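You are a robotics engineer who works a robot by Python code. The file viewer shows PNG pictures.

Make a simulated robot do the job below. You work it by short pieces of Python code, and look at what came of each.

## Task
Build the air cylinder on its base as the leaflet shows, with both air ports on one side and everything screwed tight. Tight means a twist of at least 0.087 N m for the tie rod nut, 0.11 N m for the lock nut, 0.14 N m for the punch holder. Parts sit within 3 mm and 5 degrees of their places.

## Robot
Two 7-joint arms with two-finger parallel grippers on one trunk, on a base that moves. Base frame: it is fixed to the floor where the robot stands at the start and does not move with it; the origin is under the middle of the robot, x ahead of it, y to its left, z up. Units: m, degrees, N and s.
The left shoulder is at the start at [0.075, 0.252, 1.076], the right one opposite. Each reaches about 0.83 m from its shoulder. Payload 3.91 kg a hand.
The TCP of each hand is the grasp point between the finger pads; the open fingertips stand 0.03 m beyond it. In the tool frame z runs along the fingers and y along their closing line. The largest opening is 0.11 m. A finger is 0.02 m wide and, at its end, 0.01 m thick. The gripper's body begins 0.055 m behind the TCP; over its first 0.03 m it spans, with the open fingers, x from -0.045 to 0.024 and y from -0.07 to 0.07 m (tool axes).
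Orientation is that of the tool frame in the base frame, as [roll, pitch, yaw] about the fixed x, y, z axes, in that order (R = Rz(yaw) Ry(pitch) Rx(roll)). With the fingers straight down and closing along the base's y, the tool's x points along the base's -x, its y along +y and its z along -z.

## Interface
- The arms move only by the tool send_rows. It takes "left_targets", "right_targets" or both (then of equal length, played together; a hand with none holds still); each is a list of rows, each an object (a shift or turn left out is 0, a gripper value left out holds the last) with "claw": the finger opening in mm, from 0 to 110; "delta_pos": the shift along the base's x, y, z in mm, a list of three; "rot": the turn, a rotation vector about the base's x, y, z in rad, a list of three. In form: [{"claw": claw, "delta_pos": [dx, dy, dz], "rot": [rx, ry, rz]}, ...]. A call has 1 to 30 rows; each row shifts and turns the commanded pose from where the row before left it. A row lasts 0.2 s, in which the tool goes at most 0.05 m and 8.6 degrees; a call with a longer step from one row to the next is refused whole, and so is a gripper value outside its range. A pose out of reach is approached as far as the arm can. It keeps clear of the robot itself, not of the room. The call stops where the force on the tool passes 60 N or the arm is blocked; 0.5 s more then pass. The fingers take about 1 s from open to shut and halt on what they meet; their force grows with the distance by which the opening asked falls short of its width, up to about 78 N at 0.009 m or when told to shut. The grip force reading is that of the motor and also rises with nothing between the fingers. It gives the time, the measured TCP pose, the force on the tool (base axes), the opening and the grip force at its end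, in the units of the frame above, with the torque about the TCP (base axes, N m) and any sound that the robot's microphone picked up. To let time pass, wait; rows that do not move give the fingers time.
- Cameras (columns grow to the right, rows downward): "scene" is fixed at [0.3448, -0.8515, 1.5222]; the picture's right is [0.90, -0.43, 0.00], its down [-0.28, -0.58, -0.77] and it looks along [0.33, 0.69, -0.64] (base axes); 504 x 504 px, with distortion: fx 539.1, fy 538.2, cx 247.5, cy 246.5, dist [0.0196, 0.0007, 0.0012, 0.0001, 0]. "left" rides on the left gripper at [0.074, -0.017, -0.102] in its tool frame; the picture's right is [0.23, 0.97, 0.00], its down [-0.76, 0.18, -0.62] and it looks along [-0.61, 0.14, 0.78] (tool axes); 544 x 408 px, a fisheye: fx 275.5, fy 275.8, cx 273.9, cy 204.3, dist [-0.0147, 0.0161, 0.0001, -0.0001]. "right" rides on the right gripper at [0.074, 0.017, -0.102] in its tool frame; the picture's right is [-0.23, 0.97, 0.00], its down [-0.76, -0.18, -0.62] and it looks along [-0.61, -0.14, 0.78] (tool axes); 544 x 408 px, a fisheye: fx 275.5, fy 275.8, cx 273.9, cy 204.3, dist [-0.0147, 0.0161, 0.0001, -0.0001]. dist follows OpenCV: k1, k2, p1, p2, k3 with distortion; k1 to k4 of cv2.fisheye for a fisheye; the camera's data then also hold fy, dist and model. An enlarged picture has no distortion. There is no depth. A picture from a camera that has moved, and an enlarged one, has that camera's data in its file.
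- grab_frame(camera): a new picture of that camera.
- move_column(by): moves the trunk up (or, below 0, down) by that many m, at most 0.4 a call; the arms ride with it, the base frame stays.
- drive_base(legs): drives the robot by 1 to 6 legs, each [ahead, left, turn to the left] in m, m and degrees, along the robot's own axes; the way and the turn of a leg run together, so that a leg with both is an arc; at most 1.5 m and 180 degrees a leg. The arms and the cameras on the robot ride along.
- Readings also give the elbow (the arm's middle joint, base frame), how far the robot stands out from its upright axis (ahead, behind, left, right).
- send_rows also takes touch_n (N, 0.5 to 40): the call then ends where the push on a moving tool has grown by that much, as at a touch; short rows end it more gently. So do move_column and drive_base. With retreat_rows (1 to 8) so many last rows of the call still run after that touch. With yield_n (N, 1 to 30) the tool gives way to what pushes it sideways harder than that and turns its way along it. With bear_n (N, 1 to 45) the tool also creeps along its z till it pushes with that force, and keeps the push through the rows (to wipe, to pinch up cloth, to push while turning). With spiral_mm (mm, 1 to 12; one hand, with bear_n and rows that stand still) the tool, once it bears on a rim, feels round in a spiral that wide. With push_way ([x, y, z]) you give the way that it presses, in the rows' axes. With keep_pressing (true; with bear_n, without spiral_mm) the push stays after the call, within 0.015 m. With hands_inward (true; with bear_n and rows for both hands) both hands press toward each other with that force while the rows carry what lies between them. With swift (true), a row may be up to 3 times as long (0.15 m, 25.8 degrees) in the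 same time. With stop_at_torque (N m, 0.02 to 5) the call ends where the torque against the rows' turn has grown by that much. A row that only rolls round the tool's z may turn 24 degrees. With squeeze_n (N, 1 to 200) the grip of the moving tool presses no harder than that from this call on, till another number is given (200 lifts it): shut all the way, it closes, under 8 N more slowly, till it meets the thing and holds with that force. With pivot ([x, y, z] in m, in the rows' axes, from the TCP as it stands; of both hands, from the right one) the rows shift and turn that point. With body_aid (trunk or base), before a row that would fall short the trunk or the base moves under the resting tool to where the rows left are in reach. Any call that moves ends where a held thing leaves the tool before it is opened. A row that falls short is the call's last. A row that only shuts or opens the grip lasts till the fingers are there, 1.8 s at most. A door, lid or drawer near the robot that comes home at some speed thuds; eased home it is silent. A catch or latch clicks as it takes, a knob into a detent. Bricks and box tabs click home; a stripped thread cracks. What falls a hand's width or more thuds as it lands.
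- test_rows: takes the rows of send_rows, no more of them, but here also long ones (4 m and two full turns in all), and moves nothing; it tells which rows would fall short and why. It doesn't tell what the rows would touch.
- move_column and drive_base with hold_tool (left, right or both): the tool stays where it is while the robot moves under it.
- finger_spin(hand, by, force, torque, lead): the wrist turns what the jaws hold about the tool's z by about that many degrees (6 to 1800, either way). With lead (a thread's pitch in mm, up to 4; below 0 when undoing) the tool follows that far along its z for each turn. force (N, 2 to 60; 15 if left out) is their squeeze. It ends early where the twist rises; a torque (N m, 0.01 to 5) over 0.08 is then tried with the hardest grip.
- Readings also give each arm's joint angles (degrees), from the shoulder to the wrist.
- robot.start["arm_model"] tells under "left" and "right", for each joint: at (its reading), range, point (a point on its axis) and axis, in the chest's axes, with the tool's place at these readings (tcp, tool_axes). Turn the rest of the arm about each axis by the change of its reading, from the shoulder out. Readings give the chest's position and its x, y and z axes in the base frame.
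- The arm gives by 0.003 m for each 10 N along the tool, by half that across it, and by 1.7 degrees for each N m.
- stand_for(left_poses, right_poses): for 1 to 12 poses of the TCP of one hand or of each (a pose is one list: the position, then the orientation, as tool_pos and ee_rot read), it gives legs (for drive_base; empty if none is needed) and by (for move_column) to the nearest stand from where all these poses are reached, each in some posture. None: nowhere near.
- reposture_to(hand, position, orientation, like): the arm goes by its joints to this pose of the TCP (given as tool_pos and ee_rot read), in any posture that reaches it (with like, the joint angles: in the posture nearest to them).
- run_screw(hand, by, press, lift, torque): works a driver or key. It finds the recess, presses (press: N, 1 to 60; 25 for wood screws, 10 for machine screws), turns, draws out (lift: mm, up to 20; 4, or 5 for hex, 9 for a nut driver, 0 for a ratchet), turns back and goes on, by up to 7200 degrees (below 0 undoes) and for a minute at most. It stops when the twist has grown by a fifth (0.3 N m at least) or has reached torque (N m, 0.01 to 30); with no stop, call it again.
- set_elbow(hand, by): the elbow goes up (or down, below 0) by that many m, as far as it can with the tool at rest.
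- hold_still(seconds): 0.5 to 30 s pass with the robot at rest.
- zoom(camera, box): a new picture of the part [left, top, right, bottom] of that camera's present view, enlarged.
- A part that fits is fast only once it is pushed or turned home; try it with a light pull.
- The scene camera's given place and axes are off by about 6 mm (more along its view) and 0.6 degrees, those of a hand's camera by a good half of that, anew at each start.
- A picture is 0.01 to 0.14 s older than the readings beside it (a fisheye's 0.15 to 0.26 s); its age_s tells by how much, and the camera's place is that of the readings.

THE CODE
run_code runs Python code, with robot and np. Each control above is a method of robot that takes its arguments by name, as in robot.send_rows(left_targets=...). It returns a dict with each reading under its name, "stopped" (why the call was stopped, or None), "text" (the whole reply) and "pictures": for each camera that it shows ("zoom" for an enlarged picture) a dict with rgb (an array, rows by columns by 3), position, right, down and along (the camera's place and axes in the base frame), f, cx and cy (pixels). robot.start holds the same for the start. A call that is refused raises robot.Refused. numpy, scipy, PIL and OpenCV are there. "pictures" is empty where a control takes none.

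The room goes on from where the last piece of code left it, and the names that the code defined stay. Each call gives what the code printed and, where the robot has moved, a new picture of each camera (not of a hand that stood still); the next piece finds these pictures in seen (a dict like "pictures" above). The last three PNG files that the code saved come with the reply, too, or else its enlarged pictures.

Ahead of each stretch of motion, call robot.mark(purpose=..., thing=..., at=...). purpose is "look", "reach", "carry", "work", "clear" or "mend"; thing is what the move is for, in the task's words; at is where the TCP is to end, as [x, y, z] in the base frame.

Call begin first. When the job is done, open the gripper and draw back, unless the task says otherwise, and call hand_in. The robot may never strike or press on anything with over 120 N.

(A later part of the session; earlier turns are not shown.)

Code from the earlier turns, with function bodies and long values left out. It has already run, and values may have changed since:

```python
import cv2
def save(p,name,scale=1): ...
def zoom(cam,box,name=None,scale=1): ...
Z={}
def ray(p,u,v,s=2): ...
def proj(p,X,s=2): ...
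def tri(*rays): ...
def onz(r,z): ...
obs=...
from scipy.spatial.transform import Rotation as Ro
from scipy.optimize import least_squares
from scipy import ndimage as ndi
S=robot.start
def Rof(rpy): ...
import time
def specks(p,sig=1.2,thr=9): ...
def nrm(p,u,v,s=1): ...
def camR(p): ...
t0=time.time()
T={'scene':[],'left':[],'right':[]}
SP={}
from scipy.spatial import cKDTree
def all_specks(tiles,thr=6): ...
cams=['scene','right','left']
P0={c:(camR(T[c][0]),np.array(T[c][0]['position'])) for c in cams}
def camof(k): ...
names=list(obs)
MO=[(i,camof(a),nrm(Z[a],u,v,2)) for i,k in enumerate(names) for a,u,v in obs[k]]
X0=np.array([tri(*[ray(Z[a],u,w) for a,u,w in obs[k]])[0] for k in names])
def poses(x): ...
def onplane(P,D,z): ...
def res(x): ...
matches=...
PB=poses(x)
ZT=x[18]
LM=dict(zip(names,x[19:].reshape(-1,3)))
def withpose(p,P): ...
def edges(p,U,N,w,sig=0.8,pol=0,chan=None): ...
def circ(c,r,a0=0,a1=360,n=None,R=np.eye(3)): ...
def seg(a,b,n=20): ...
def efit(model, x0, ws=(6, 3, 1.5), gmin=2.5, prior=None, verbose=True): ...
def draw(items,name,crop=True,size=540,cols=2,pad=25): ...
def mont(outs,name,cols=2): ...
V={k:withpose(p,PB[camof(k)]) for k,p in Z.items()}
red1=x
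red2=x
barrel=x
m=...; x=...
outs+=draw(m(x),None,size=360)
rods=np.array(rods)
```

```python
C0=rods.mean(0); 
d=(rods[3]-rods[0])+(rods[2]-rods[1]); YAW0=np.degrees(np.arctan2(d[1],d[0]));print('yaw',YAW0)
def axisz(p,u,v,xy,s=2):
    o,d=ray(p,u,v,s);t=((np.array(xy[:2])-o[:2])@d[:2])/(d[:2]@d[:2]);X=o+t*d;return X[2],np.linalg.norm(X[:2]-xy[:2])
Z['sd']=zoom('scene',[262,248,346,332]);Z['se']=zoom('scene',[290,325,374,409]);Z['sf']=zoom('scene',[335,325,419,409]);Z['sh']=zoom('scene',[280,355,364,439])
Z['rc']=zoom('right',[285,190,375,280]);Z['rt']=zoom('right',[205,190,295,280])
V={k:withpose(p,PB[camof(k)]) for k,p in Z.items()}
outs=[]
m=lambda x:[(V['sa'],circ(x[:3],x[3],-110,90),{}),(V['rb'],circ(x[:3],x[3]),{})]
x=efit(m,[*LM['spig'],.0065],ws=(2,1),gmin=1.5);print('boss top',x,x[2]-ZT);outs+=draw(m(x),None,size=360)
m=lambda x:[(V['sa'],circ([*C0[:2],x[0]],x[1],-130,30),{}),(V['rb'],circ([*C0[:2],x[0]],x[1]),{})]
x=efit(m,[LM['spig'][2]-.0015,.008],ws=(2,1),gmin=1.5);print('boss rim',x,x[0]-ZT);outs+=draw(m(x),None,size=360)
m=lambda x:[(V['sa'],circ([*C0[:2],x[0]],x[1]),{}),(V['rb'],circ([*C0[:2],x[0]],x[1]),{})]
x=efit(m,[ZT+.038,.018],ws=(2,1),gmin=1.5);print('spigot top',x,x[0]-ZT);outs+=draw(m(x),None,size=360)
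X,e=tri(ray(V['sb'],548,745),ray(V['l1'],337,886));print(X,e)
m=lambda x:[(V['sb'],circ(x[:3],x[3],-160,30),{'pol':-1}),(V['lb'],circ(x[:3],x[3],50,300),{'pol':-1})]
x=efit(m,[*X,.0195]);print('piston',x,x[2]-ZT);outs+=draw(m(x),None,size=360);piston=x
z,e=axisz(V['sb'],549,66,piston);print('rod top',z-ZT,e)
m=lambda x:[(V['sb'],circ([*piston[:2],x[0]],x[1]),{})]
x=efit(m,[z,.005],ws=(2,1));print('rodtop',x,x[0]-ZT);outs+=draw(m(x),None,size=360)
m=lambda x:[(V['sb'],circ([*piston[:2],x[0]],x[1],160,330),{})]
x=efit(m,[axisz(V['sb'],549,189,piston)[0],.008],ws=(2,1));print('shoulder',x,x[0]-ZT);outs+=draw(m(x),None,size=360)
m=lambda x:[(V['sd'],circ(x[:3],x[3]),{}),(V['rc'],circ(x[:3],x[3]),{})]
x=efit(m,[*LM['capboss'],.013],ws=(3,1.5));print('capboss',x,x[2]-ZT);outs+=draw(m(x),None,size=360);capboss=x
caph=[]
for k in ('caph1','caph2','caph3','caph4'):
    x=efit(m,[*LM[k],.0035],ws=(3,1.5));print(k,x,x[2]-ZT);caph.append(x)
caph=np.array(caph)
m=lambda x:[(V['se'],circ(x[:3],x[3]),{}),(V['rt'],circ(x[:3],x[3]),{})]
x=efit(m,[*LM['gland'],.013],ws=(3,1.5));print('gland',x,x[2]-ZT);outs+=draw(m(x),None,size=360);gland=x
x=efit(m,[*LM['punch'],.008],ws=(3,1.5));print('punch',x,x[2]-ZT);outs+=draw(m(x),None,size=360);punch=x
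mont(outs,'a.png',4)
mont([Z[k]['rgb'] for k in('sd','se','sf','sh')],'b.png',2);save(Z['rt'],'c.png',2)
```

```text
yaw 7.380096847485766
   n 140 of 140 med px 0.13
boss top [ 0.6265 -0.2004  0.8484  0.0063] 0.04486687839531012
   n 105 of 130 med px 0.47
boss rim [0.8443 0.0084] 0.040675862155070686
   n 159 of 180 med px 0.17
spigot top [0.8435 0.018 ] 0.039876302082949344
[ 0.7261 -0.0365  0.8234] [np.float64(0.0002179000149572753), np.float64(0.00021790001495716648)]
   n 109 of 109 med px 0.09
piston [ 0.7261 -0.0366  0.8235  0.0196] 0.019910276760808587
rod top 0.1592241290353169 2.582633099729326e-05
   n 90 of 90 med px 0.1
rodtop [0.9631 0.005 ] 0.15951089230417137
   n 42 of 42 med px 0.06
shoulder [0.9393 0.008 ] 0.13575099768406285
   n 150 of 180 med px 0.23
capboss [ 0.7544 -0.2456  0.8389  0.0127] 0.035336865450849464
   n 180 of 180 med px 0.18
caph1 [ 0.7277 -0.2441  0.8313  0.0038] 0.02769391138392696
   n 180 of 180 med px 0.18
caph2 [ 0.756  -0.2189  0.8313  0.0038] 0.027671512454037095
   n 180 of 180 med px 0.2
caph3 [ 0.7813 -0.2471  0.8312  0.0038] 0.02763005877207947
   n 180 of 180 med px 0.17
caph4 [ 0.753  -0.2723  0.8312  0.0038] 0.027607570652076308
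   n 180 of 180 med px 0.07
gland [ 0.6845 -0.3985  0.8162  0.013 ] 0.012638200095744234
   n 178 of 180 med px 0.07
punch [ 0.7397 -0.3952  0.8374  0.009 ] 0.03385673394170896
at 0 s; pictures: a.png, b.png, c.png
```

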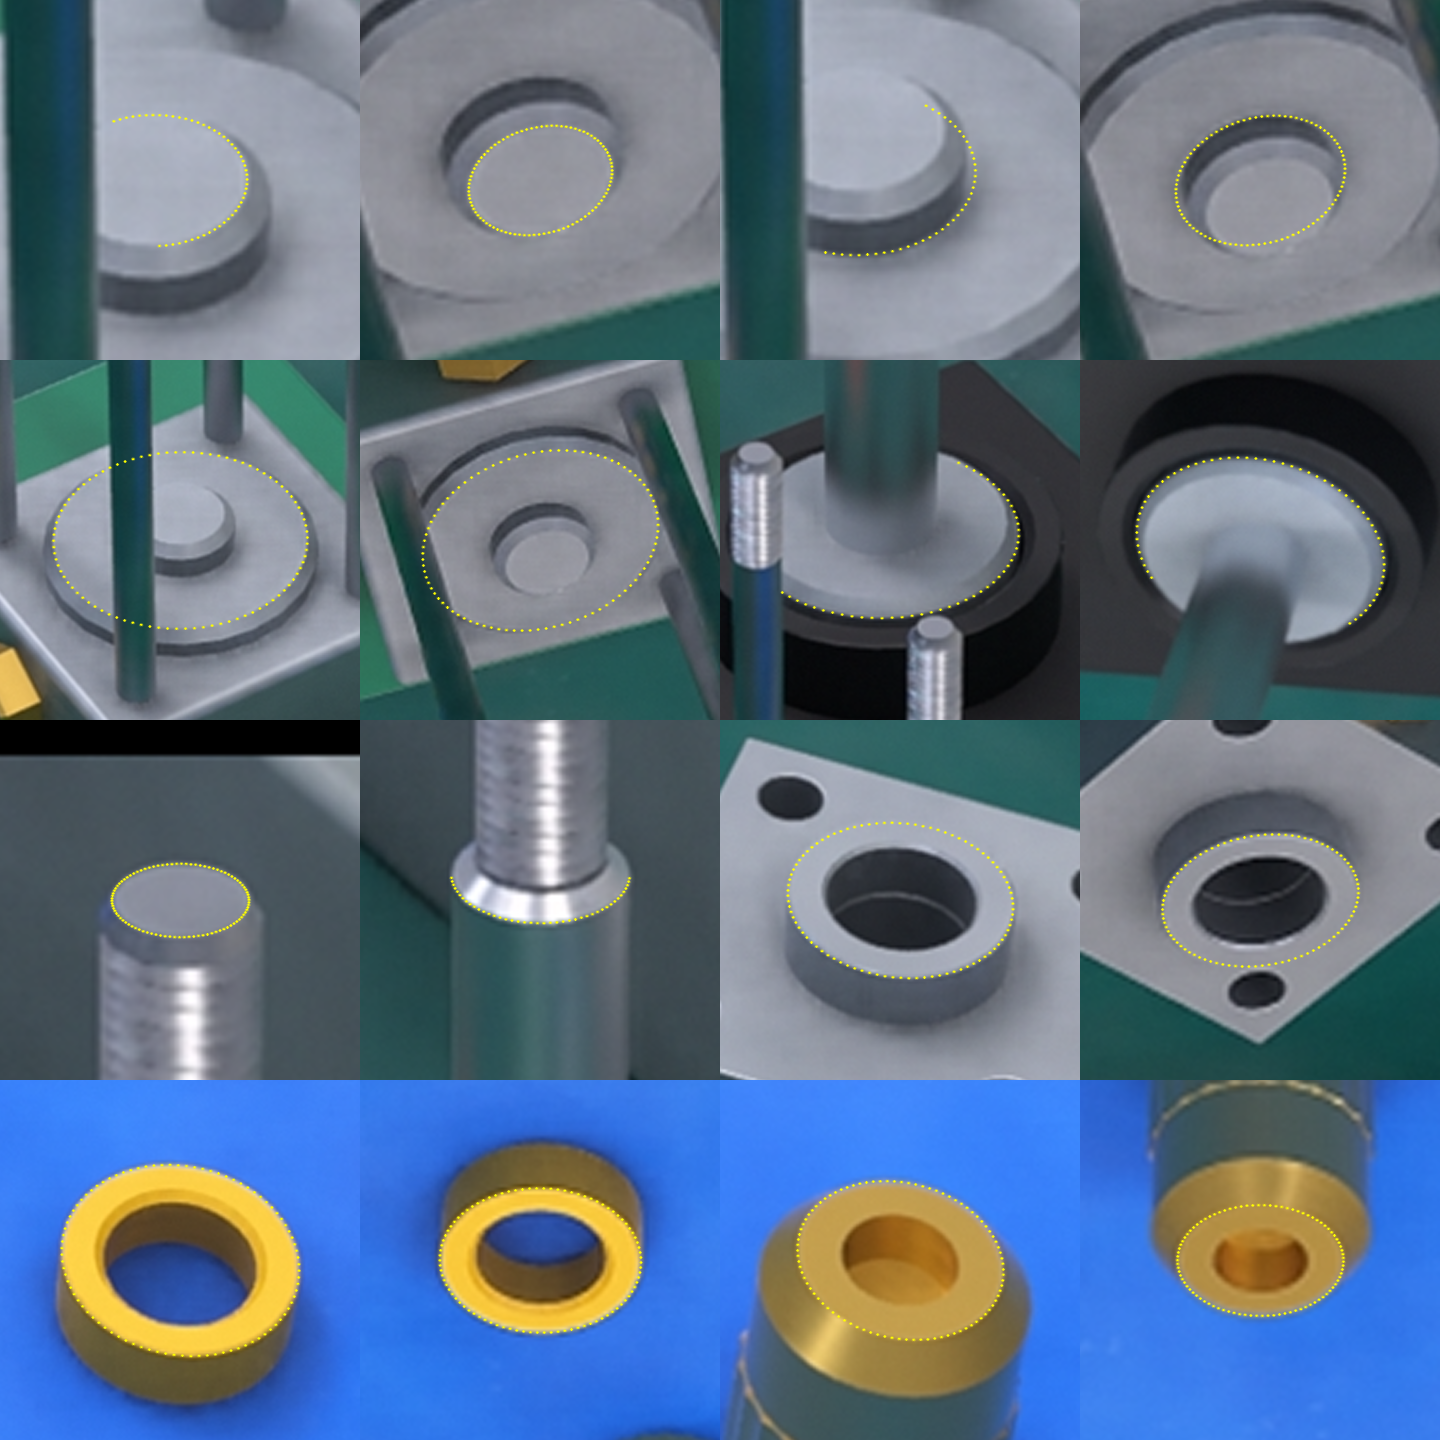

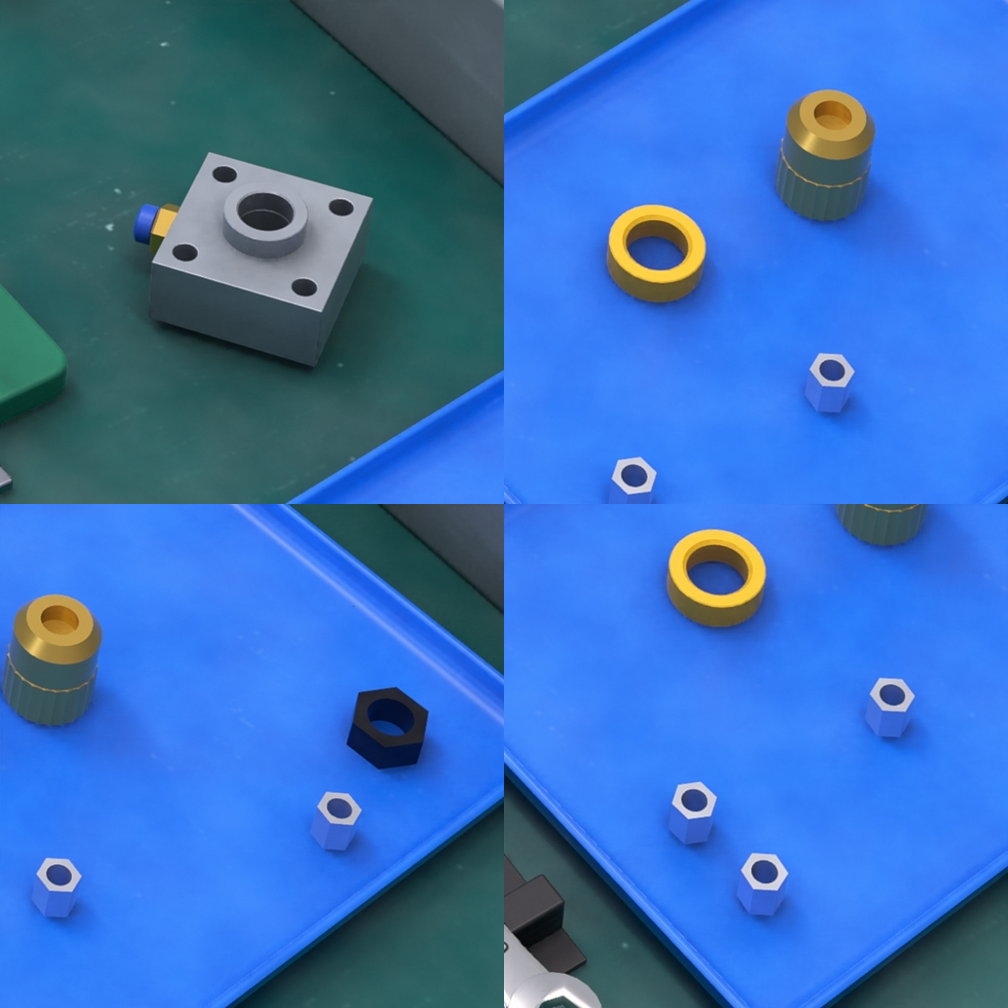

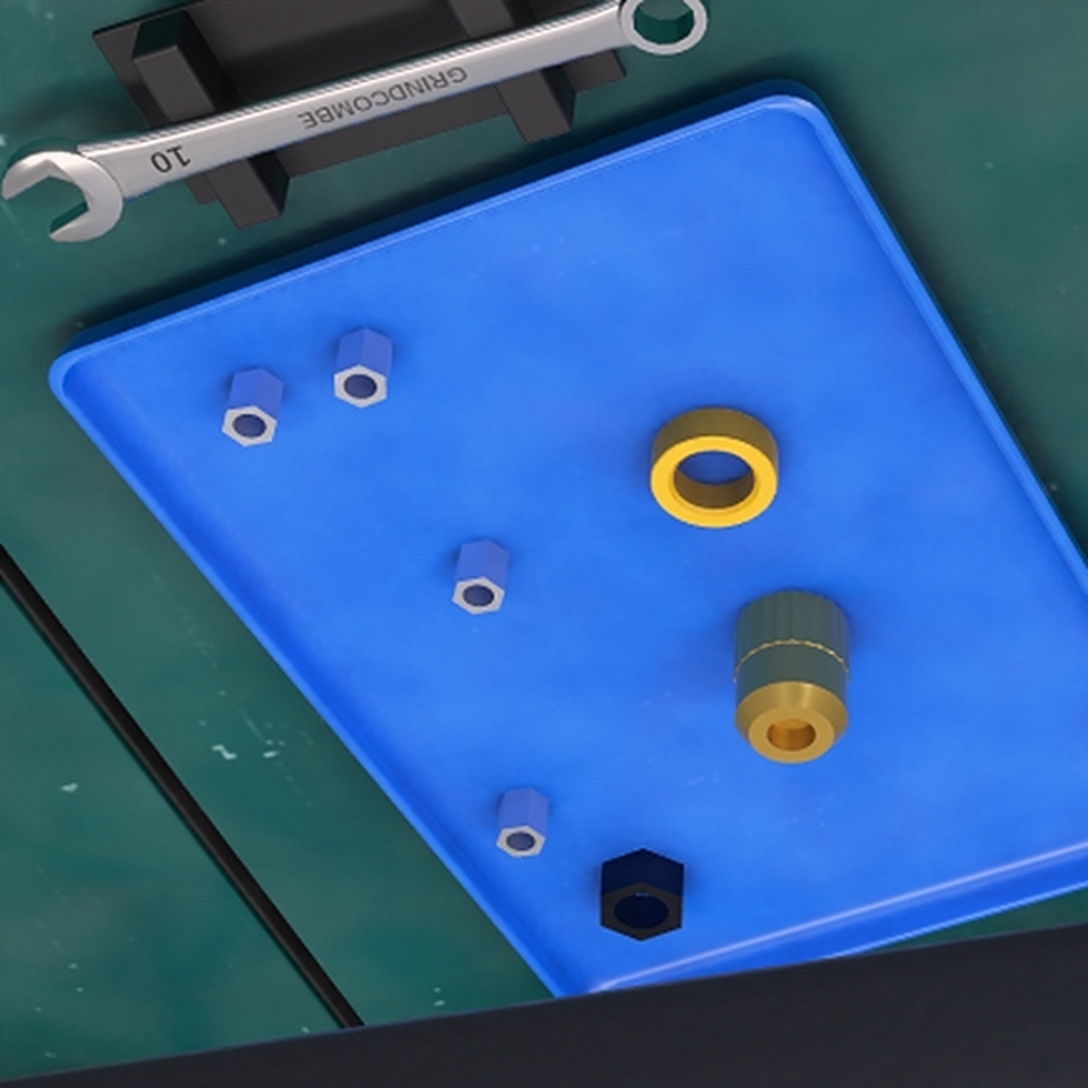

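```python
def hexa(c,af,ang,sides=range(6),n=8):
    r=af/np.sqrt(3);P=[];Tn=[]
    for k in sides:
        a0=np.radians(ang+60*k-30);a1=a0+np.pi/3
        A=np.array(c)+r*np.array([np.cos(a0),np.sin(a0),0]);B=np.array(c)+r*np.array([np.cos(a1),np.sin(a1),0])
        s=seg(A+.15*(B-A),A+.85*(B-A),n);P.append(s[0]);Tn.append(s[1])
    return np.vstack(P),np.vstack(Tn)
outs=[];HEX={}
for k,sv,af in (('n1','sh',.01),('n2','sh',.01),('n3','sh',.01),('n4','sf',.01),('lock','sf',.019)):
    m=lambda x:[(V[sv],hexa(x[:3],x[3],x[4]),{}),(V['rt'],hexa(x[:3],x[3],x[4]),{})]
    best=None
    for a in (0,15,30,45):
        x=efit(m,[*LM[k],af,a],ws=(3,1.5,1),verbose=False);sc=sum(e[2].sum() for e in efit.E)
        if best is None or sc>best[0]: best=(sc,x)
    x=best[1];print(k,best[0],x,x[2]-ZT);HEX[k]=x;outs+=draw(m(x),None,size=280)
mont(outs,'a.png',4)
print('edge',onz(ray(V['rf2'],605,58),ZT),onz(ray(V['rf2'],5,265),ZT),onz(ray(V['rf'],1085,197),ZT),onz(ray(V['rf'],745,316),ZT))
print('leg feet',onz(ray(V['rf2'],92,28),0),onz(ray(V['rf'],920,15),0))
print('ledge',onz(ray(V['s2'],738,240),ZT),onz(ray(V['s3'],1005,462),ZT))
down=lambda x,y,z,psi=0:[x,y,z,180,0,180+psi]
L=[down(.634,-.06,.835,7),down(.522,.044,.89,7),down(.726,-.037,.95,7),down(.638,.093,.835,7),down(.627,-.2,1.13,7),down(.627,-.2,.91,7)]
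Rr=[down(.754,-.246,.84,-48),down(.8135,-.4485,.84),down(.64,-.46,.84),down(.627,-.2,1.06,7),down(.64,-.18,.985,52),down(.64,-.18,.985,-38)]
print(robot.stand_for(left_poses=L,right_poses=Rr)['text'])
```

```text
n1 96 [ 0.6407 -0.4597  0.8186  0.0101 13.7646] 0.014994103275522752
n2 96 [ 0.6459 -0.4847  0.8186  0.0101  0.6144] 0.015019643767688051
n3 96 [ 0.7033 -0.4542  0.8185  0.0101  1.3872] 0.014958766537598867
n4 96 [ 0.7821 -0.4681  0.8185  0.0101 -0.8634] 0.01491595910413912
lock 96 [ 0.8142 -0.4486  0.8171  0.0189 14.5031] 0.013476213491617983
edge [0.4139 0.1317 0.8036] [ 0.4553 -0.1748  0.8036] [ 0.4758 -0.3482  0.8036] [ 0.5027 -0.5419  0.8036]
leg feet [0.5066 0.1214 0.    ] [ 0.5942 -0.6022  0.    ]
ledge [0.8006 0.1742 0.8036] [ 0.8956 -0.4533  0.8036]
legs: [[0.225, -0.225, 0.0], [0.0, 0.0, 15.0]]
by: 0.0
at 0 s; pictures: scene, a.png
```

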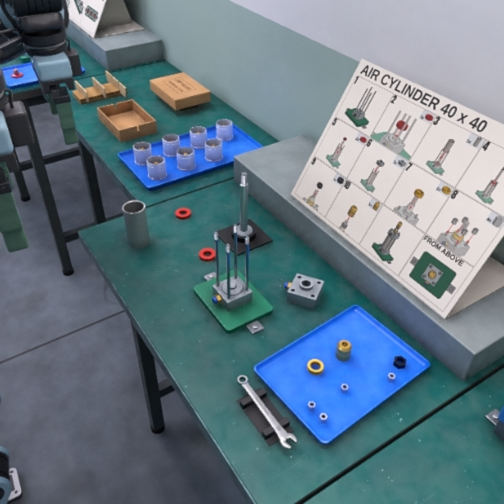

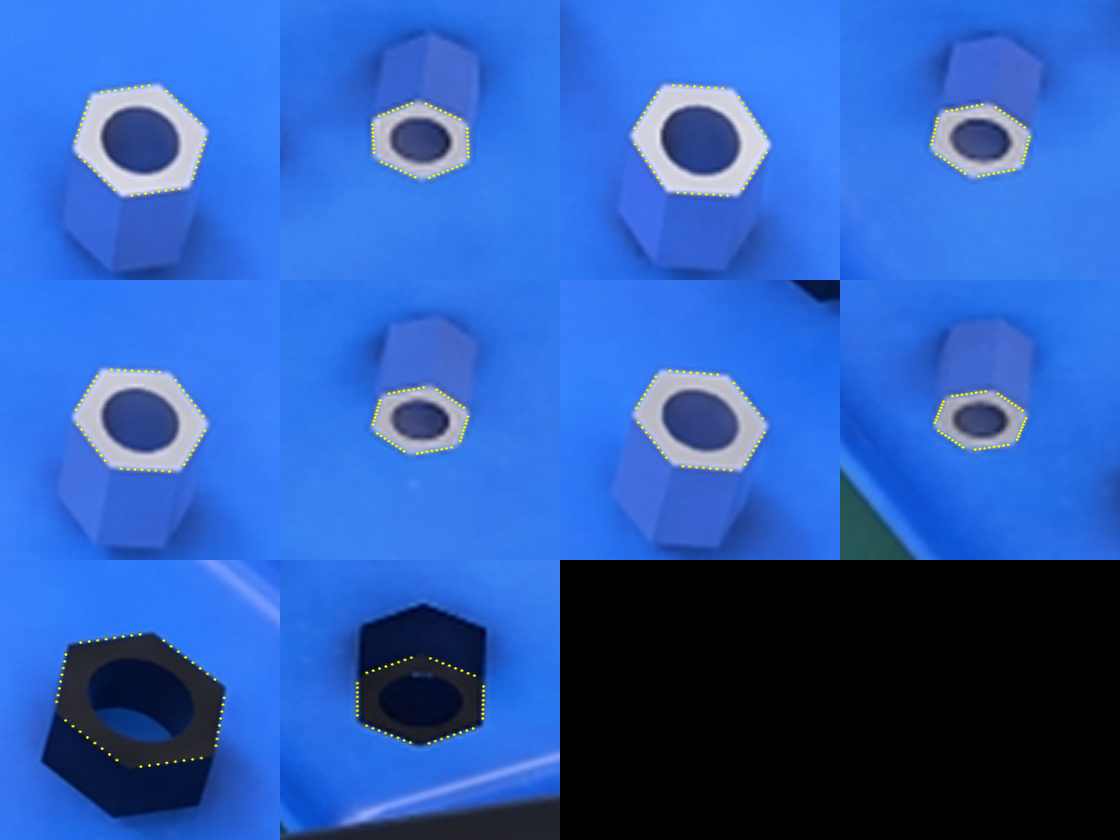

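```python
AM=S['arm_model']
def fk(h,q,chest):
    a=AM[h];R=np.eye(3);t=np.zeros(3);pts=[];axs=[]
    for i in range(7):
        p=np.array(a['point'][i]);ax=np.array(a['axis'][i]);ax=ax/np.linalg.norm(ax)
        pts.append(R@p+t);axs.append(R@ax)
        Ri=Ro.from_rotvec(ax*np.radians(q[i]-a['at'][i])).as_matrix()
        t=t+R@(p-Ri@p);R=R@Ri
    CR,Ct=chest
    return CR@(R@np.array(a['tcp'])+t)+Ct, CR@R@np.array(a['tool_axes']).T, np.array(pts)@CR.T+Ct, np.array(axs)@CR.T
def chestof(r): return np.array(r['chest axes']).T,np.array(r['chest position'])
def Rz(a): return Ro.from_euler('z',a,degrees=True).as_matrix()
RD=np.diag([-1.,1,-1])
def Rt(psi): return Rz(psi)@RD
def psiof(R): return np.degrees(np.arctan2(-R[1,0],-R[0,0]))
def ik(h,p,R,q,chest,it=60,null=.02):
    q=np.array(q,float);rg=np.array(AM[h]['range']);mid=rg.mean(1);hw=(rg[:,1]-rg[:,0])/2
    for k in range(it):
        t,Rc,P,A=fk(h,q,chest)
        e=np.r_[p-t,Ro.from_matrix(R@Rc.T).as_rotvec()*.3]
        J=np.vstack([np.cross(A,t-P).T,A.T*.3])
        Ji=J.T@np.linalg.inv(J@J.T+1e-5*np.eye(6))
        dq=Ji@e+(np.eye(7)-Ji@J)@(-null*5*((q-mid)/hw)**5)*(k<it-5)
        dq=np.degrees(dq);dq*=min(1,12/abs(dq).max()) if abs(dq).max()>0 else 1
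        q=np.clip(q+dq,rg[:,0],rg[:,1])
    return q,np.linalg.norm(e),P
ch=chestof(S)
for h in('left','right'):
    t,R,P,A=fk(h,S[h+'_joint angles'],ch);print(t,psiof(R),R[:,2]);print(P[[1,3,5,6]])
def moved(ch,x,y,th,dz): return Rz(th)@ch[0],Rz(th)@ch[1]+[x,y,dz]
for st in ((.17,-.24,7.5,.08),(.2,-.25,7.5,.12)):
    c2=moved(ch,*st);print(st)
    for h,PS in(('left',L),('right',Rr)):
        q=S[h+'_joint angles']
        for p in PS:
            q,e,P=ik(h,np.array(p[:3]),Rt(p[5]-180),q,c2);print(h,p[:3],q.round(0),round(e,4),P[3].round(2))
zoom('scene',[0,400,104,504],'a.png');
save(robot.grab_frame(camera='right')['pictures']['right'],'b.png',2)
```

```text
[0.4291 0.0472 1.1131] 0.05919232438406971 [ 0.0011 -0.002  -1.    ]
[[0.0744 0.2509 1.076 ]
 [0.3888 0.3208 1.1651]
 [0.4289 0.0477 1.3031]
 [0.4289 0.0476 1.2481]]
[ 0.3191 -0.2923  1.1841] 0.018586959791775666 [ 0.0018  0.0004 -1.    ]
[[ 0.0744 -0.2531  1.076 ]
 [ 0.0963 -0.495   1.3054]
 [ 0.3188 -0.2923  1.3741]
 [ 0.3189 -0.2923  1.3191]]
(0.17, -0.24, 7.5, 0.08)
left [0.634, -0.06, 0.835] [ 109.   31.  -97.  102. -103.   79. -108.] 0.0 [0.48 0.2  1.09]
left [0.522, 0.044, 0.89] [ 111.   59.  -94.  131. -102.   84. -107.] 0.0 [0.37 0.31 1.12]
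left [0.726, -0.037, 0.95] [ 123.   26.  -95.   83.  -88.   86. -123.] 0.0 [0.5  0.18 1.16]
left [0.638, 0.093, 0.835] [ 109.   50.  -96.  101. -101.   77. -128.] 0.0 [0.41 0.28 1.1 ]
left [0.627, -0.2, 1.13] [143.  10. -88.  89. -69.  96. -99.] 0.0 [0.51 0.08 1.28]
left [0.627, -0.2, 0.91] [121.  10. -99.  96. -91.  81. -95.] 0.0 [0.54 0.09 1.15]
right [0.754, -0.246, 0.84] [-64. 147.  77.  80.  87. -74. 118.] 0.156 [ 0.59 -0.6   1.12]
right [0.8135, -0.4485, 0.84] [-54. 146.  58.  72. 104. -63.  41.] 0.0 [ 0.59 -0.61  1.16]
right [0.64, -0.46, 0.84] [-39. 131.  41. 117.  86. -54.  72.] 0.0 [ 0.53 -0.69  1.21]
right [0.627, -0.2, 1.06] [-40. 147.  84. 103. 108. -86.  84.] 0.1292 [ 0.57 -0.6   1.25]
right [0.64, -0.18, 0.985] [-50. 147.  83. 101.  98. -83.  41.] 0.1612 [ 0.59 -0.6   1.2 ]
right [0.64, -0.18, 0.985] [-49. 147.  82. 101.  98. -83. 131.] 0.1611 [ 0.59 -0.6   1.2 ]
(0.2, -0.25, 7.5, 0.12)
left [0.634, -0.06, 0.835] [ 104.   34.  -98.  106. -109.   77. -105.] 0.0 [0.5 0.2 1.1]
left [0.522, 0.044, 0.89] [ 103.   62.  -94.  134. -111.   81. -107.] 0.0 [0.37 0.31 1.14]
left [0.726, -0.037, 0.95] [ 118.   31.  -95.   91.  -93.   83. -119.] 0.0 [0.52 0.19 1.18]
left [0.638, 0.093, 0.835] [ 103.   54.  -96.  104. -106.   73. -127.] 0.0 [0.42 0.28 1.12]
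left [0.627, -0.2, 1.13] [139.  13. -89. 100. -72.  92. -93.] 0.0 [0.55 0.1  1.3 ]
left [0.627, -0.2, 0.91] [ 117.   13. -102.  102.  -97.   79.  -90.] 0.0 [0.56 0.1  1.16]
right [0.754, -0.246, 0.84] [-66. 147.  75.  83.  83. -71. 123.] 0.163 [ 0.62 -0.61  1.15]
right [0.8135, -0.4485, 0.84] [-56. 146.  54.  78. 101. -57.  47.] 0.0 [ 0.61 -0.62  1.19]
right [0.64, -0.46, 0.84] [-45. 134.  39. 120.  77. -50.  81.] 0.0 [ 0.58 -0.68  1.23]
right [0.627, -0.2, 1.06] [-44. 147.  83. 109. 103. -83.  91.] 0.1383 [ 0.61 -0.61  1.27]
right [0.64, -0.18, 0.985] [-54. 147.  82. 106.  92. -82.  47.] 0.1734 [ 0.62 -0.61  1.21]
right [0.64, -0.18, 0.985] [-54. 147.  82. 106.  92. -82. 137.] 0.1734 [ 0.62 -0.61  1.22]
at 0 s; pictures: a.png, b.png
```

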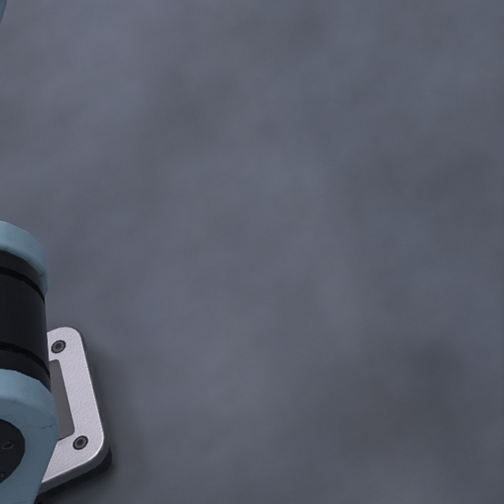

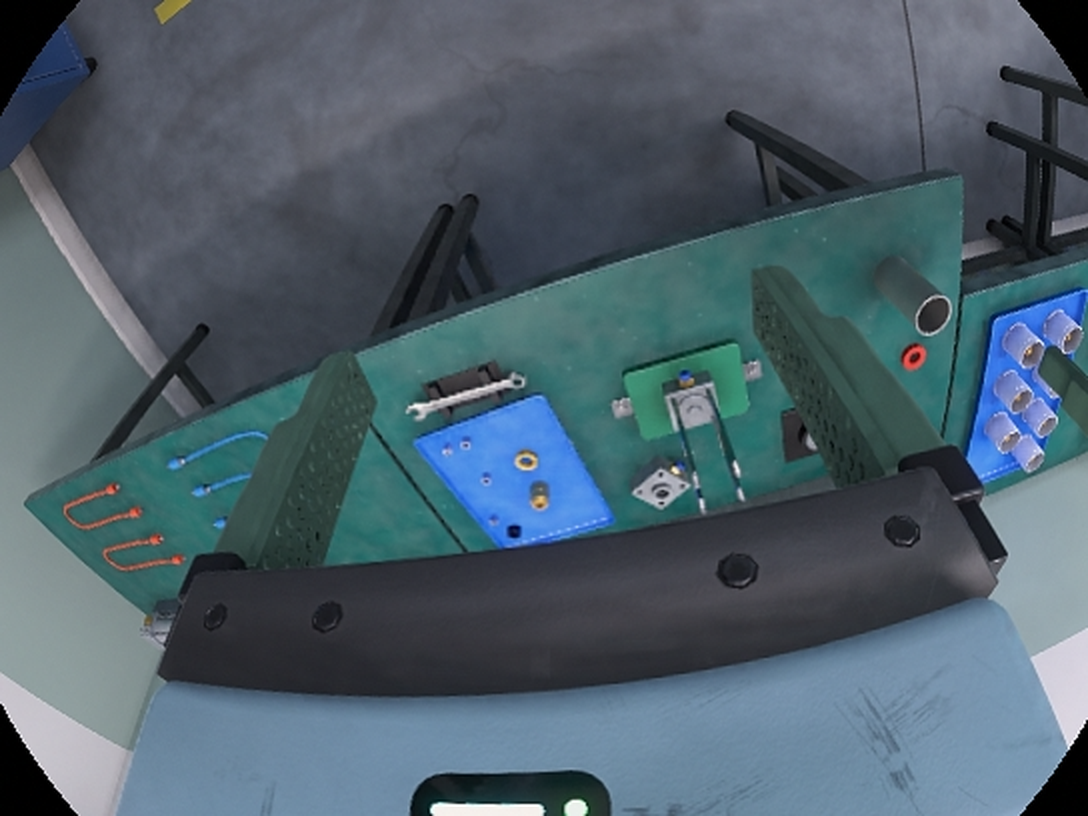

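```python
KS=1.0036; O=(PB['left'][1]+PB['right'][1])/2
sc_=lambda X: O+KS*(np.asarray(X)[...,:3]-O)
PSC=(PB['scene'][0],sc_(PB['scene'][1])); ZT0=ZT; H0=float(sc_([0,0,ZT])[2])
W={'red1':sc_(red1),'red2':sc_(red2),'barrel':sc_(barrel),'piston':sc_(piston),'gland':sc_(gland),'punch':sc_(punch),'cap':sc_(caph).mean(0)}
for k in HEX: W[k]=sc_(HEX[k])
RODS=sc_(rods);C=RODS.mean(0);CAPH=sc_(caph)
print(H0,C,W)
def ospecks(p,P,res=.00025,thr=3.0):
    q=withpose(p,P);n=p['rgb'].shape[0]
    g=np.linspace(0,n-1,9);uu,vv=np.meshgrid(g,g);D=nrm(p,uu.ravel(),vv.ravel());ok=(D@P[0].T)[:,2]<-.2
    if ok.sum()<4: return np.zeros((0,3)),np.zeros(0)
    X=onplane(P,D[ok],H0);lo=np.maximum(X[:,:2].min(0),[.41,-.56]);hi=np.minimum(X[:,:2].max(0),[.9,.17])
    if (hi-lo).min()<.01: return np.zeros((0,3)),np.zeros(0)
    xs=np.arange(lo[0],hi[0],res);ys=np.arange(lo[1],hi[1],res);gx,gy=np.meshgrid(xs,ys)
    U=proj(q,np.stack([gx.ravel(),gy.ravel(),np.full(gx.size,H0)],1),1).reshape(*gx.shape,2).astype(np.float32)
    k=p['f']*res/np.linalg.norm(np.median(X,0)-P[1])
    src=cv2.GaussianBlur(p['rgb'],(0,0),.45*k) if k>1.3 else p['rgb']
    im=cv2.remap(src,U[...,0],U[...,1],cv2.INTER_CUBIC)
    s=specks({'rgb':im},sig=1.8,thr=thr)
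    Xs=np.stack([lo[0]+s[:,0]*res,lo[1]+s[:,1]*res,np.full(len(s),H0)],1)
    d=(Xs-P[1])@P[0]; return d/np.linalg.norm(d,axis=1,keepdims=True),s[:,2]
def tiles_specks(tiles,P):
    o=[ospecks(p,P) for p in tiles];D=np.vstack([a for a,b in o]);Wt=np.concatenate([b for a,b in o])
    X=onplane(P,D,H0);keep=np.ones(len(D),bool)
    for i,j in cKDTree(X).query_pairs(.0005):
        if keep[i] and keep[j]: D[i]=(D[i]+D[j])/2;keep[j]=False
    return D[keep],Wt[keep]
ST=[]
for c in cams:
    P=(PB[c][0],sc_(PB[c][1]));D,w=tiles_specks(T[c],P);ST.append(dict(cam=c,P=P,D=D,w=w,P0=P0[c],r=S));print(c,len(D))
def buildmap():
    global MAP,MAPN
    X=np.vstack([onplane(s['P'],s['D'],H0) for s in ST]);sid=np.concatenate([np.full(len(s['D']),i) for i,s in enumerate(ST)])
    from scipy.cluster.hierarchy import fclusterdata
    lab=fclusterdata(X[:,:2],.0006,criterion='distance',method='average')-1
    MAP=np.array([X[lab==l].mean(0) for l in range(lab.max()+1)]);MAPN=np.bincount(lab)
    for i,s in enumerate(ST): s['lab']=lab[sid==i]
    e=np.linalg.norm(X-MAP[lab],axis=1)[MAPN[lab]>1];print('map',len(MAP),(MAPN>1).sum(),'med mm',np.median(e)*1000)
buildmap()
c2=moved(ch,.19,-.23,7.5,0)
for h,PS,q in(('left',L,S['left_joint angles']),('right',[down(.64,-.47,.99,0)]+Rr,[115,50,-95,100,88,-80,70])):
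    for p in PS:
        q,e,P=ik(h,np.array(p[:3]),Rt(p[5]-180),q,c2);print(h,p[:3],p[5]-180,q.round(0),round(e,4),P[3].round(2))
qa=np.array(S['right_joint angles']);qb,e,P=ik('right',np.array([.41,-.3,.99]),Rt(-7.5),[115,50,-95,100,88,-80,70],ch);print(qb,e)
for s in np.linspace(0,1,6):
    t,R,P,A=fk('right',qa+s*(qb-qa),ch);print(t,R[:,2],P[3])
```

```text
0.8019748641187331 [ 0.6278 -0.2007  0.9624] {'red1': array([ 0.635 , -0.0604,  0.8097]), 'red2': array([0.6392, 0.0938, 0.8098]), 'barrel': array([0.5225, 0.0445, 0.8919]), 'piston': array([ 0.7276, -0.0363,  0.822 ]), 'gland': array([ 0.6858, -0.3995,  0.8147]), 'punch': array([ 0.7413, -0.3961,  0.836 ]), 'cap': array([ 0.7562, -0.246 ,  0.8297]), 'n1': array([ 0.6419, -0.4609,  0.817 ]), 'n2': array([ 0.6472, -0.486 ,  0.817 ]), 'n3': array([ 0.7048, -0.4554,  0.817 ]), 'n4': array([ 0.7838, -0.4693,  0.8169]), 'lock': array([ 0.8161, -0.4498,  0.8155])}
scene 332
right 231
left 173
map 478 202 med mm 0.04692905948337794
left [0.634, -0.06, 0.835] 7 [ 119.   32.  -96.  110.  -95.   84. -102.] 0.0 [0.51 0.22 1.06]
left [0.522, 0.044, 0.89] 7 [ 122.   59.  -90.  137.  -89.   90. -103.] 0.0 [0.39 0.32 1.08]
left [0.726, -0.037, 0.95] 7 [ 131.   27.  -94.   88.  -81.   91. -120.] 0.0 [0.52 0.19 1.13]
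left [0.638, 0.093, 0.835] 7 [ 117.   54.  -94.  110.  -95.   84. -124.] 0.0 [0.42 0.31 1.06]
left [0.627, -0.2, 1.13] 7 [ 151.    7.  -84.   83.  -61.  102. -100.] 0.0 [0.52 0.08 1.24]
left [0.627, -0.2, 0.91] 7 [130.  10. -95. 100. -82.  85. -91.] 0.0 [0.55 0.1  1.12]
right [0.64, -0.47, 0.99] 0 [ 133.   65.  -84.  123.  103. -101.   67.] 0.0 [ 0.5  -0.74  1.11]
right [0.754, -0.246, 0.84] -48 [117.  22. -92.  85.  87. -86. 119.] 0.0 [ 0.63 -0.53  1.05]
right [0.8135, -0.4485, 0.84] 0 [115.  45. -89.  83.  86. -87.  46.] 0.0 [ 0.58 -0.65  1.05]
right [0.64, -0.46, 0.84] 0 [111.  65. -87. 126.  83. -87.  69.] 0.0 [ 0.5  -0.73  1.05]
right [0.627, -0.2, 1.06] 7 [142.  18. -84.  99. 112. -98.  85.] 0.0 [ 0.61 -0.5   1.19]
right [0.64, -0.18, 0.985] 52 [135.  15. -89.  99. 104. -93.  40.] 0.0 [ 0.62 -0.49  1.15]
right [0.64, -0.18, 0.985] -38 [137.  15. -91.  99. 105. -91. 129.] 0.0 [ 0.62 -0.49  1.16]
[ 132.6948   65.7467  -83.1154  123.9087  103.6545 -101.5298   67.3188] 2.4177045800890294e-16
[ 0.3191 -0.2923  1.1841] [ 0.0018  0.0004 -1.    ] [ 0.0963 -0.495   1.3054]
[ 0.3142 -0.3829  1.1539] [ 0.0743  0.1251 -0.9894] [ 0.0456 -0.5453  1.2355]
[ 0.3224 -0.4188  1.0941] [ 0.0818  0.2532 -0.964 ] [ 0.0459 -0.5767  1.1544]
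[ 0.3515 -0.3986  1.0372] [ 0.033   0.3119 -0.9496] [ 0.0933 -0.5862  1.0938]
[ 0.385  -0.3467  1.0029] [-0.0209  0.2341 -0.972 ] [ 0.1663 -0.5744  1.0774]
[ 0.41 -0.3   0.99] [ 0.  0. -1.] [ 0.2343 -0.5443  1.1116]
at 0 s; pictures: none, as the robot has not moved
```

```python
def show(r,h=None):
    for hh in ([h] if h else ['left','right']):
        print(hh,'t',r['time'],r[hh+'_tool_pos'],r[hh+'_ee_rot'],'F',r[hh+'_contact_force'],'T',r[hh+'_ft_torque'],'op',r[hh+'_opening'],r[hh+'_grip_force'],'q',r[hh+'_joint angles'])
    if r['stopped']: print('STOPPED:',r['stopped'])
robot.mark(purpose='reach',thing='head cap',at=[.41,-.30,.98])
r=robot.reposture_to(hand='right',position=[.41,-.30,.98],orientation=[180,0,160],like=[131,66,-84,124,102,-100,80]);show(r,'right');print(r['text'])
```

```text
right t 4.4 [0.4108, -0.2997, 0.9801] [-179.9, 0.0, 160.3] F [-0.4, -0.3, 0.8] T [0.02, 0.03, -0.01] op 0.1098 0.0 q [127.8, 66.0, -79.2, 124.6, 101.8, -102.2, 79.9]
time: 4.4
left_tool_pos: [0.429, 0.0479, 1.1136]
left_ee_rot: [-179.9, 0.0, -179.9]
left_contact_force: [0.2, 0.1, 0.5]
left_ft_torque: [0.0, -0.01, -0.01]
left_opening: 0.1101
left_grip_force: 0.2
left_joint angles: [135.1, 16.8, -66.2, 97.5, -71.8, 114.9, -92.4]
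left_elbow: [0.3856, 0.3223, 1.1659]
right_tool_pos: [0.4108, -0.2997, 0.9801]
right_ee_rot: [-179.9, 0.0, 160.3]
right_contact_force: [-0.4, -0.3, 0.8]
right_ft_torque: [0.02, 0.03, -0.01]
right_opening: 0.1098
right_grip_force: 0.0
right_joint angles: [127.8, 66.0, -79.2, 124.6, 101.8, -102.2, 79.9]
right_elbow: [0.2363, -0.5453, 1.0958]
trunk travel left (down, up): [-0.34, 0.175]
robot x, y, heading: [0.002, -0.0016, -0.0]
stands out: [0.483, 0.309, 0.391, 0.613]
chest position: [0.0573, -0.0011, 1.0864]
chest axes: [[0.8536, 0.0, -0.5209], [0.0, 1.0, 0.0], [0.5209, 0.0, 0.8536]]
at 4 s; pictures: scene, right
```

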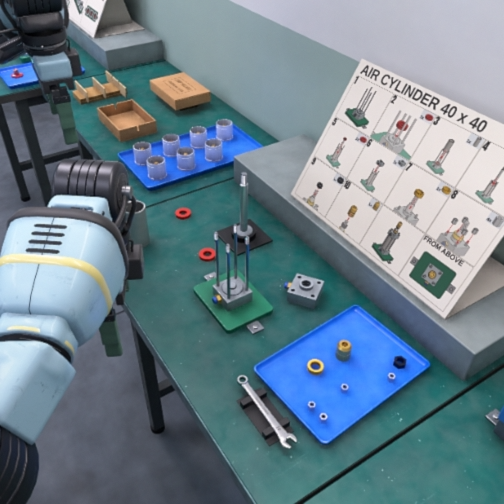

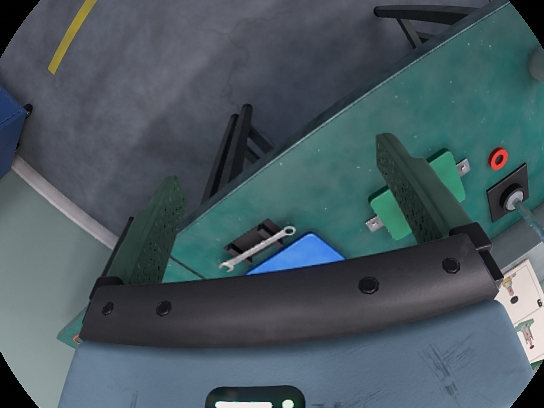

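```python
def fish(u,v):
    a=np.stack([(np.asarray(u,float)-273.9)/275.5,(np.asarray(v,float)-204.3)/275.8],-1);td=np.linalg.norm(a,axis=-1,keepdims=True)+1e-9;t=td.copy()
    for _ in range(6): t=td/(1-.0147*t**2+.0161*t**4)
    return np.concatenate([a/td*np.sin(t),np.cos(t)],-1)
def tofish(d):
    d=np.asarray(d);rr=np.linalg.norm(d[...,:2],axis=-1,keepdims=True)+1e-12;t=np.arctan2(rr,d[...,2:]);td=t*(1-.0147*t**2+.0161*t**4)
    return d[...,:2]/rr*td*[275.5,275.8]+[273.9,204.3]
CORR={s['cam']:(s['P0'][0].T@s['P'][0],s['P0'][0].T@(s['P'][1]-s['P0'][1])) for s in ST[1:]}
def pnp(P,D,verbose=True):
    tree=cKDTree(MAP);X=onplane(P,D,H0)
    dd=np.array([MAP[j]-X[i] for i,l in enumerate(tree.query_ball_point(X,.007)) for j in l])
    cnt=[len(l) for l in cKDTree(dd).query_ball_point(dd,.0006)];P=(P[0],P[1]+dd[np.argmax(cnt)]);Pi=P
    for tol in (.0012,.0008,.0005,.0004):
        d,j=tree.query(onplane(P,D,H0));m=d<tol
        mk=lambda x:(Ro.from_rotvec(x[:3]).as_matrix()@Pi[0],Pi[1]+x[3:])
        wt=np.where(MAPN[j[m]]>1,1,.6)[:,None]
        f=lambda x:np.r_[((onplane(mk(x),D[m],H0)-MAP[j[m]])[:,:2]*wt/.0001).ravel(),x[:3]/.006,x[3:]/.003]
        s=least_squares(f,np.zeros(6),loss='cauchy',x_scale=.001);P=mk(s.x)
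    sd=np.sqrt(np.diag(np.linalg.inv(s.jac.T@s.jac)))
    if verbose: print('  pnp',m.sum(),'of',len(D),'med %.2f mm'%(np.median(d[m])*1000),'sd',np.degrees(sd[:3]).round(2),(sd[3:]*1000).round(2))
    return P
CUR={}
def locate(h,r,size=130):
    p=robot.grab_frame(camera=h)['pictures'][h];Pn=(camR(p),np.array(p['position']))
    P=(Pn[0]@CORR[h][0],Pn[1]+Pn[0]@CORR[h][1]);tiles=[]
    for y in (0,125):
        for x in (20,145,270,395):
            y2=y+(20 if y and (x<200)==(h=='right') else 0)
            uu,vv=np.meshgrid(np.linspace(x,x+size,6),np.linspace(y2,y2+size,6));D=fish(uu.ravel(),vv.ravel());X=onplane(P,D,H0)
            ok=((D@P[0].T)[:,2]<-.2)&(X[:,0]>.432-.13*X[:,1])&(X[:,0]<.83-.15*X[:,1])&(X[:,1]>-.55)&(X[:,1]<.15)
            if ok.mean()>.15: tiles.append(zoom(h,[x,y2,x+size,y2+size]))
    D,w=tiles_specks(tiles,P);P=pnp(P,D)
    s=dict(cam=h,P=P,D=D,w=w,P0=Pn,r=r,tiles=tiles);ST.append(s);CUR[h]=s
    print('  corr',np.degrees(Ro.from_matrix(Pn[0].T@P[0]).as_rotvec()).round(2),(Pn[0].T@(P[1]-Pn[1])*1000).round(2))
    return s
for h in CORR: print(h,np.degrees(Ro.from_matrix(CORR[h][0]).as_rotvec()).round(2),CORR[h][1]*1000)
s=locate('right',r)
robot.mark(purpose='reach',thing='red bumper ring',at=[.609,-.126,1.113])
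r=robot.drive_base(legs=[[.172,-.24,7.5]]);print(r['text'])
```

```text
right [-0.15  0.45 -0.04] [-1.0788 -1.2989 -1.1246]
left [ 0.32 -0.12  0.08] [-0.3911  1.3578  0.6748]
  pnp 129 of 199 med 0.08 mm sd [0.01 0.01 0.  ] [0.04 0.06 0.04]
  corr [0.14 0.45 0.5 ] [-4.88 -0.28 -1.19]
time: 7.2
left_tool_pos: [0.6068, -0.126, 1.1126]
left_ee_rot: [-180.0, 0.1, -172.5]
left_contact_force: [0.3, -0.2, -0.7]
left_ft_torque: [-0.03, -0.02, 0.02]
left_opening: 0.1101
left_grip_force: 0.0
left_joint angles: [135.1, 16.8, -66.2, 97.5, -71.8, 114.9, -92.4]
left_elbow: [0.5322, 0.1391, 1.1641]
right_tool_pos: [0.632, -0.4742, 0.9807]
right_ee_rot: [-179.9, -0.1, 167.6]
right_contact_force: [0.0, 0.1, -0.5]
right_ft_torque: [0.01, -0.02, 0.02]
right_opening: 0.1098
right_grip_force: 0.2
right_joint angles: [127.7, 66.1, -79.1, 124.5, 101.8, -102.2, 79.7]
right_elbow: [0.4933, -0.7355, 1.098]
trunk travel left (down, up): [-0.34, 0.175]
robot x, y, heading: [0.1855, -0.2282, 7.6]
stands out: [0.482, 0.309, 0.392, 0.613]
chest position: [0.2445, -0.2231, 1.0876]
chest axes: [[0.8468, 0.1094, -0.5205], [-0.1285, 0.9917, -0.0006], [0.5161, 0.0674, 0.8538]]
at 7 s; pictures: scene, right, left, 068_zoom.png, 069_zoom.png, 070_zoom.png
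```

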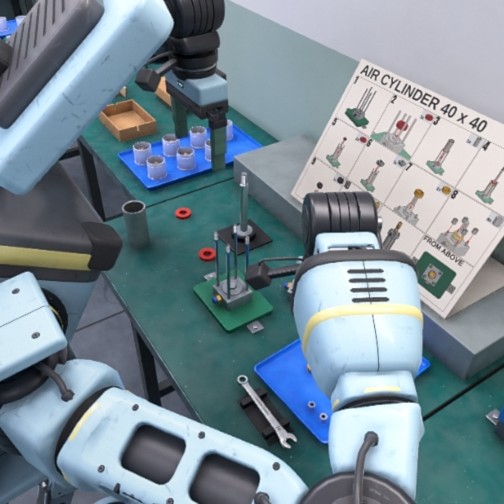

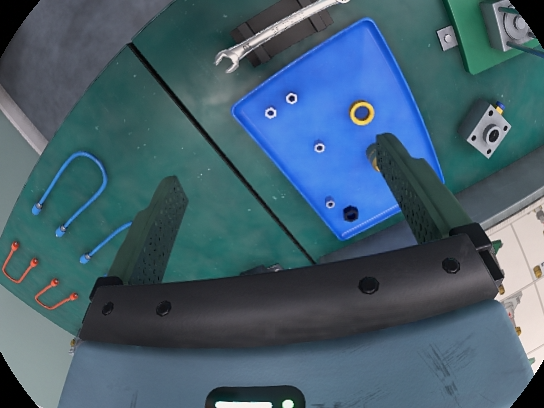

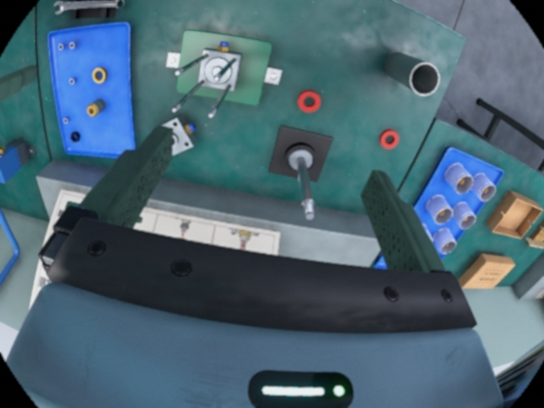

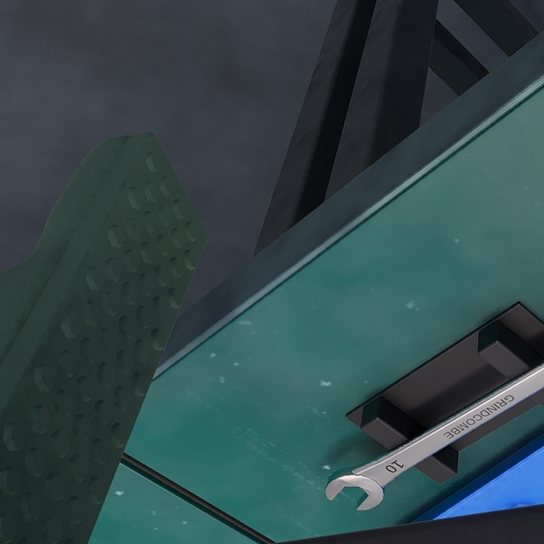

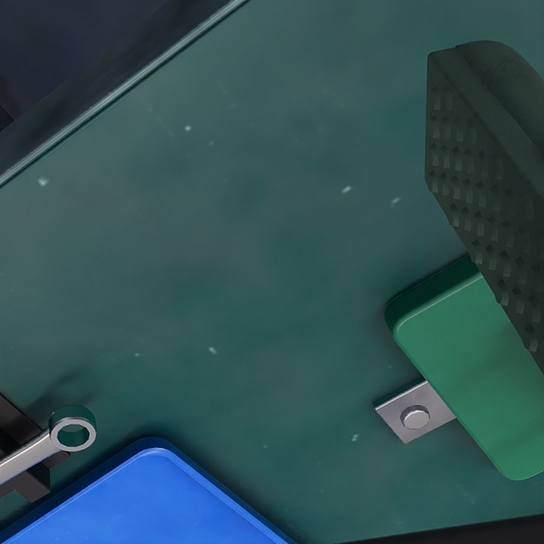

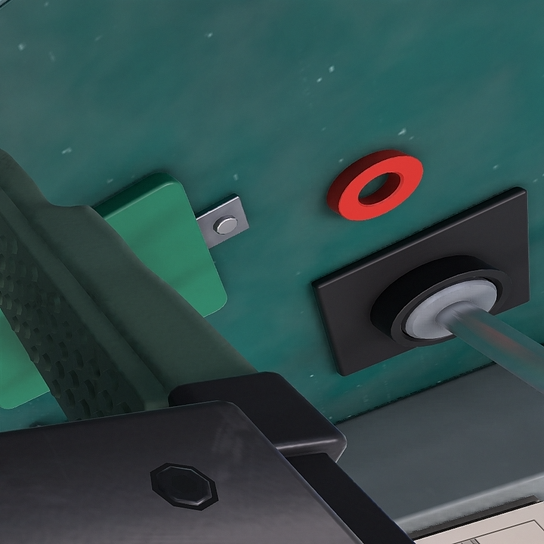

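```python
buildmap()
sL=locate('left',r);sR=locate('right',r);buildmap()
def gBA():
    global MAP,PSC
    for it in range(25):
        for s in ST:
            m=MAPN[s['lab']]>1;Pi=s['P']
            X=onplane(Pi,s['D'][m],H0);n=MAPN[s['lab'][m]][:,None];tgt=(MAP[s['lab'][m]]*n-X)/(n-1)
            mk=lambda x:(Ro.from_rotvec(x[:3]).as_matrix()@Pi[0],Pi[1]+x[3:])
            f=lambda x:np.r_[((onplane(mk(x),s['D'][m],H0)-tgt)[:,:2]/.0001).ravel(),x[:3]/.002,x[3:]/.001]
            if s['cam']!='scene': s['P']=mk(least_squares(f,np.zeros(6),loss='cauchy',x_scale=.001).x)
            np.add.at(MAP,s['lab'],(onplane(s['P'],s['D'],H0)-onplane(Pi,s['D'],H0))/MAPN[s['lab']][:,None])
    buildmap()
gBA()
for s in ST[1:]:
    h=s['cam'];R=Rof(s['r'][h+'_ee_rot']);t=np.array(s['r'][h+'_tool_pos'])
    print(h,t,'mount',R.T@(s['P'][1]-t)*1000,Ro.from_matrix(R.T@s['P'][0]).as_euler('xyz',degrees=True).round(2),'given',R.T@(s['P0'][1]-t)*1000,Ro.from_matrix(R.T@s['P0'][0]).as_euler('xyz',degrees=True).round(2))
def szoom(box,name=None): return withpose(zoom('scene',box,name,2),PSC)
def hzoom(h,box,name=None): return withpose(zoom(h,box,name,2),CUR[h]['P'])
g1=szoom([160,75,260,175],'a.png');g2=hzoom('left',[105,105,195,195],'b.png');g3=hzoom('left',[340,155,430,245],'c.png')
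```

```text
map 545 222 med mm 0.052990603665313316
  pnp 107 of 138 med 0.11 mm sd [0.01 0.02 0.  ] [0.13 0.08 0.06]
  corr [ 0.4  -0.01  0.16] [-2.28  3.25  1.37]
  pnp 97 of 115 med 0.11 mm sd [0.01 0.02 0.01] [0.1  0.06 0.06]
  corr [-0.19  0.37 -0.01] [-3.78 -0.54  1.62]
map 588 254 med mm 0.061221931074116366
map 588 254 med mm 0.059927190656495266
right [ 0.3195 -0.2909  1.1841] mount [  76.6708   15.4313 -100.1242] [-38.63   0.26 102.78] given [  74.7512   16.1    -100.0615] [-38.47  -0.07 103.1 ]
left [0.429  0.048  1.1135] mount [  72.5999  -15.3384 -100.9558] [-38.27   0.02  77.03] given [  74.0262  -15.1466 -100.6737] [-38.57   0.06  76.9 ]
right [ 0.4108 -0.2997  0.9801] mount [  76.8923   13.7518 -100.7361] [-38.34   0.65 103.36] given [  74.8027   18.2906 -100.0321] [-38.46  -0.01 103.25]
left [ 0.6068 -0.126   1.1126] mount [  70.0123  -18.2905 -101.5925] [-38.1    0.04  77.03] given [  73.8482  -16.7815 -100.629 ] [-38.5   -0.06  76.9 ]
right [ 0.632  -0.4742  0.9807] mount [ 73.885   13.9297 -98.0901] [-38.74   0.42 102.78] given [ 73.6408  17.7687 -99.7028] [-38.55   0.13 103.02]
at 7 s; pictures: a.png, b.png, c.png
```

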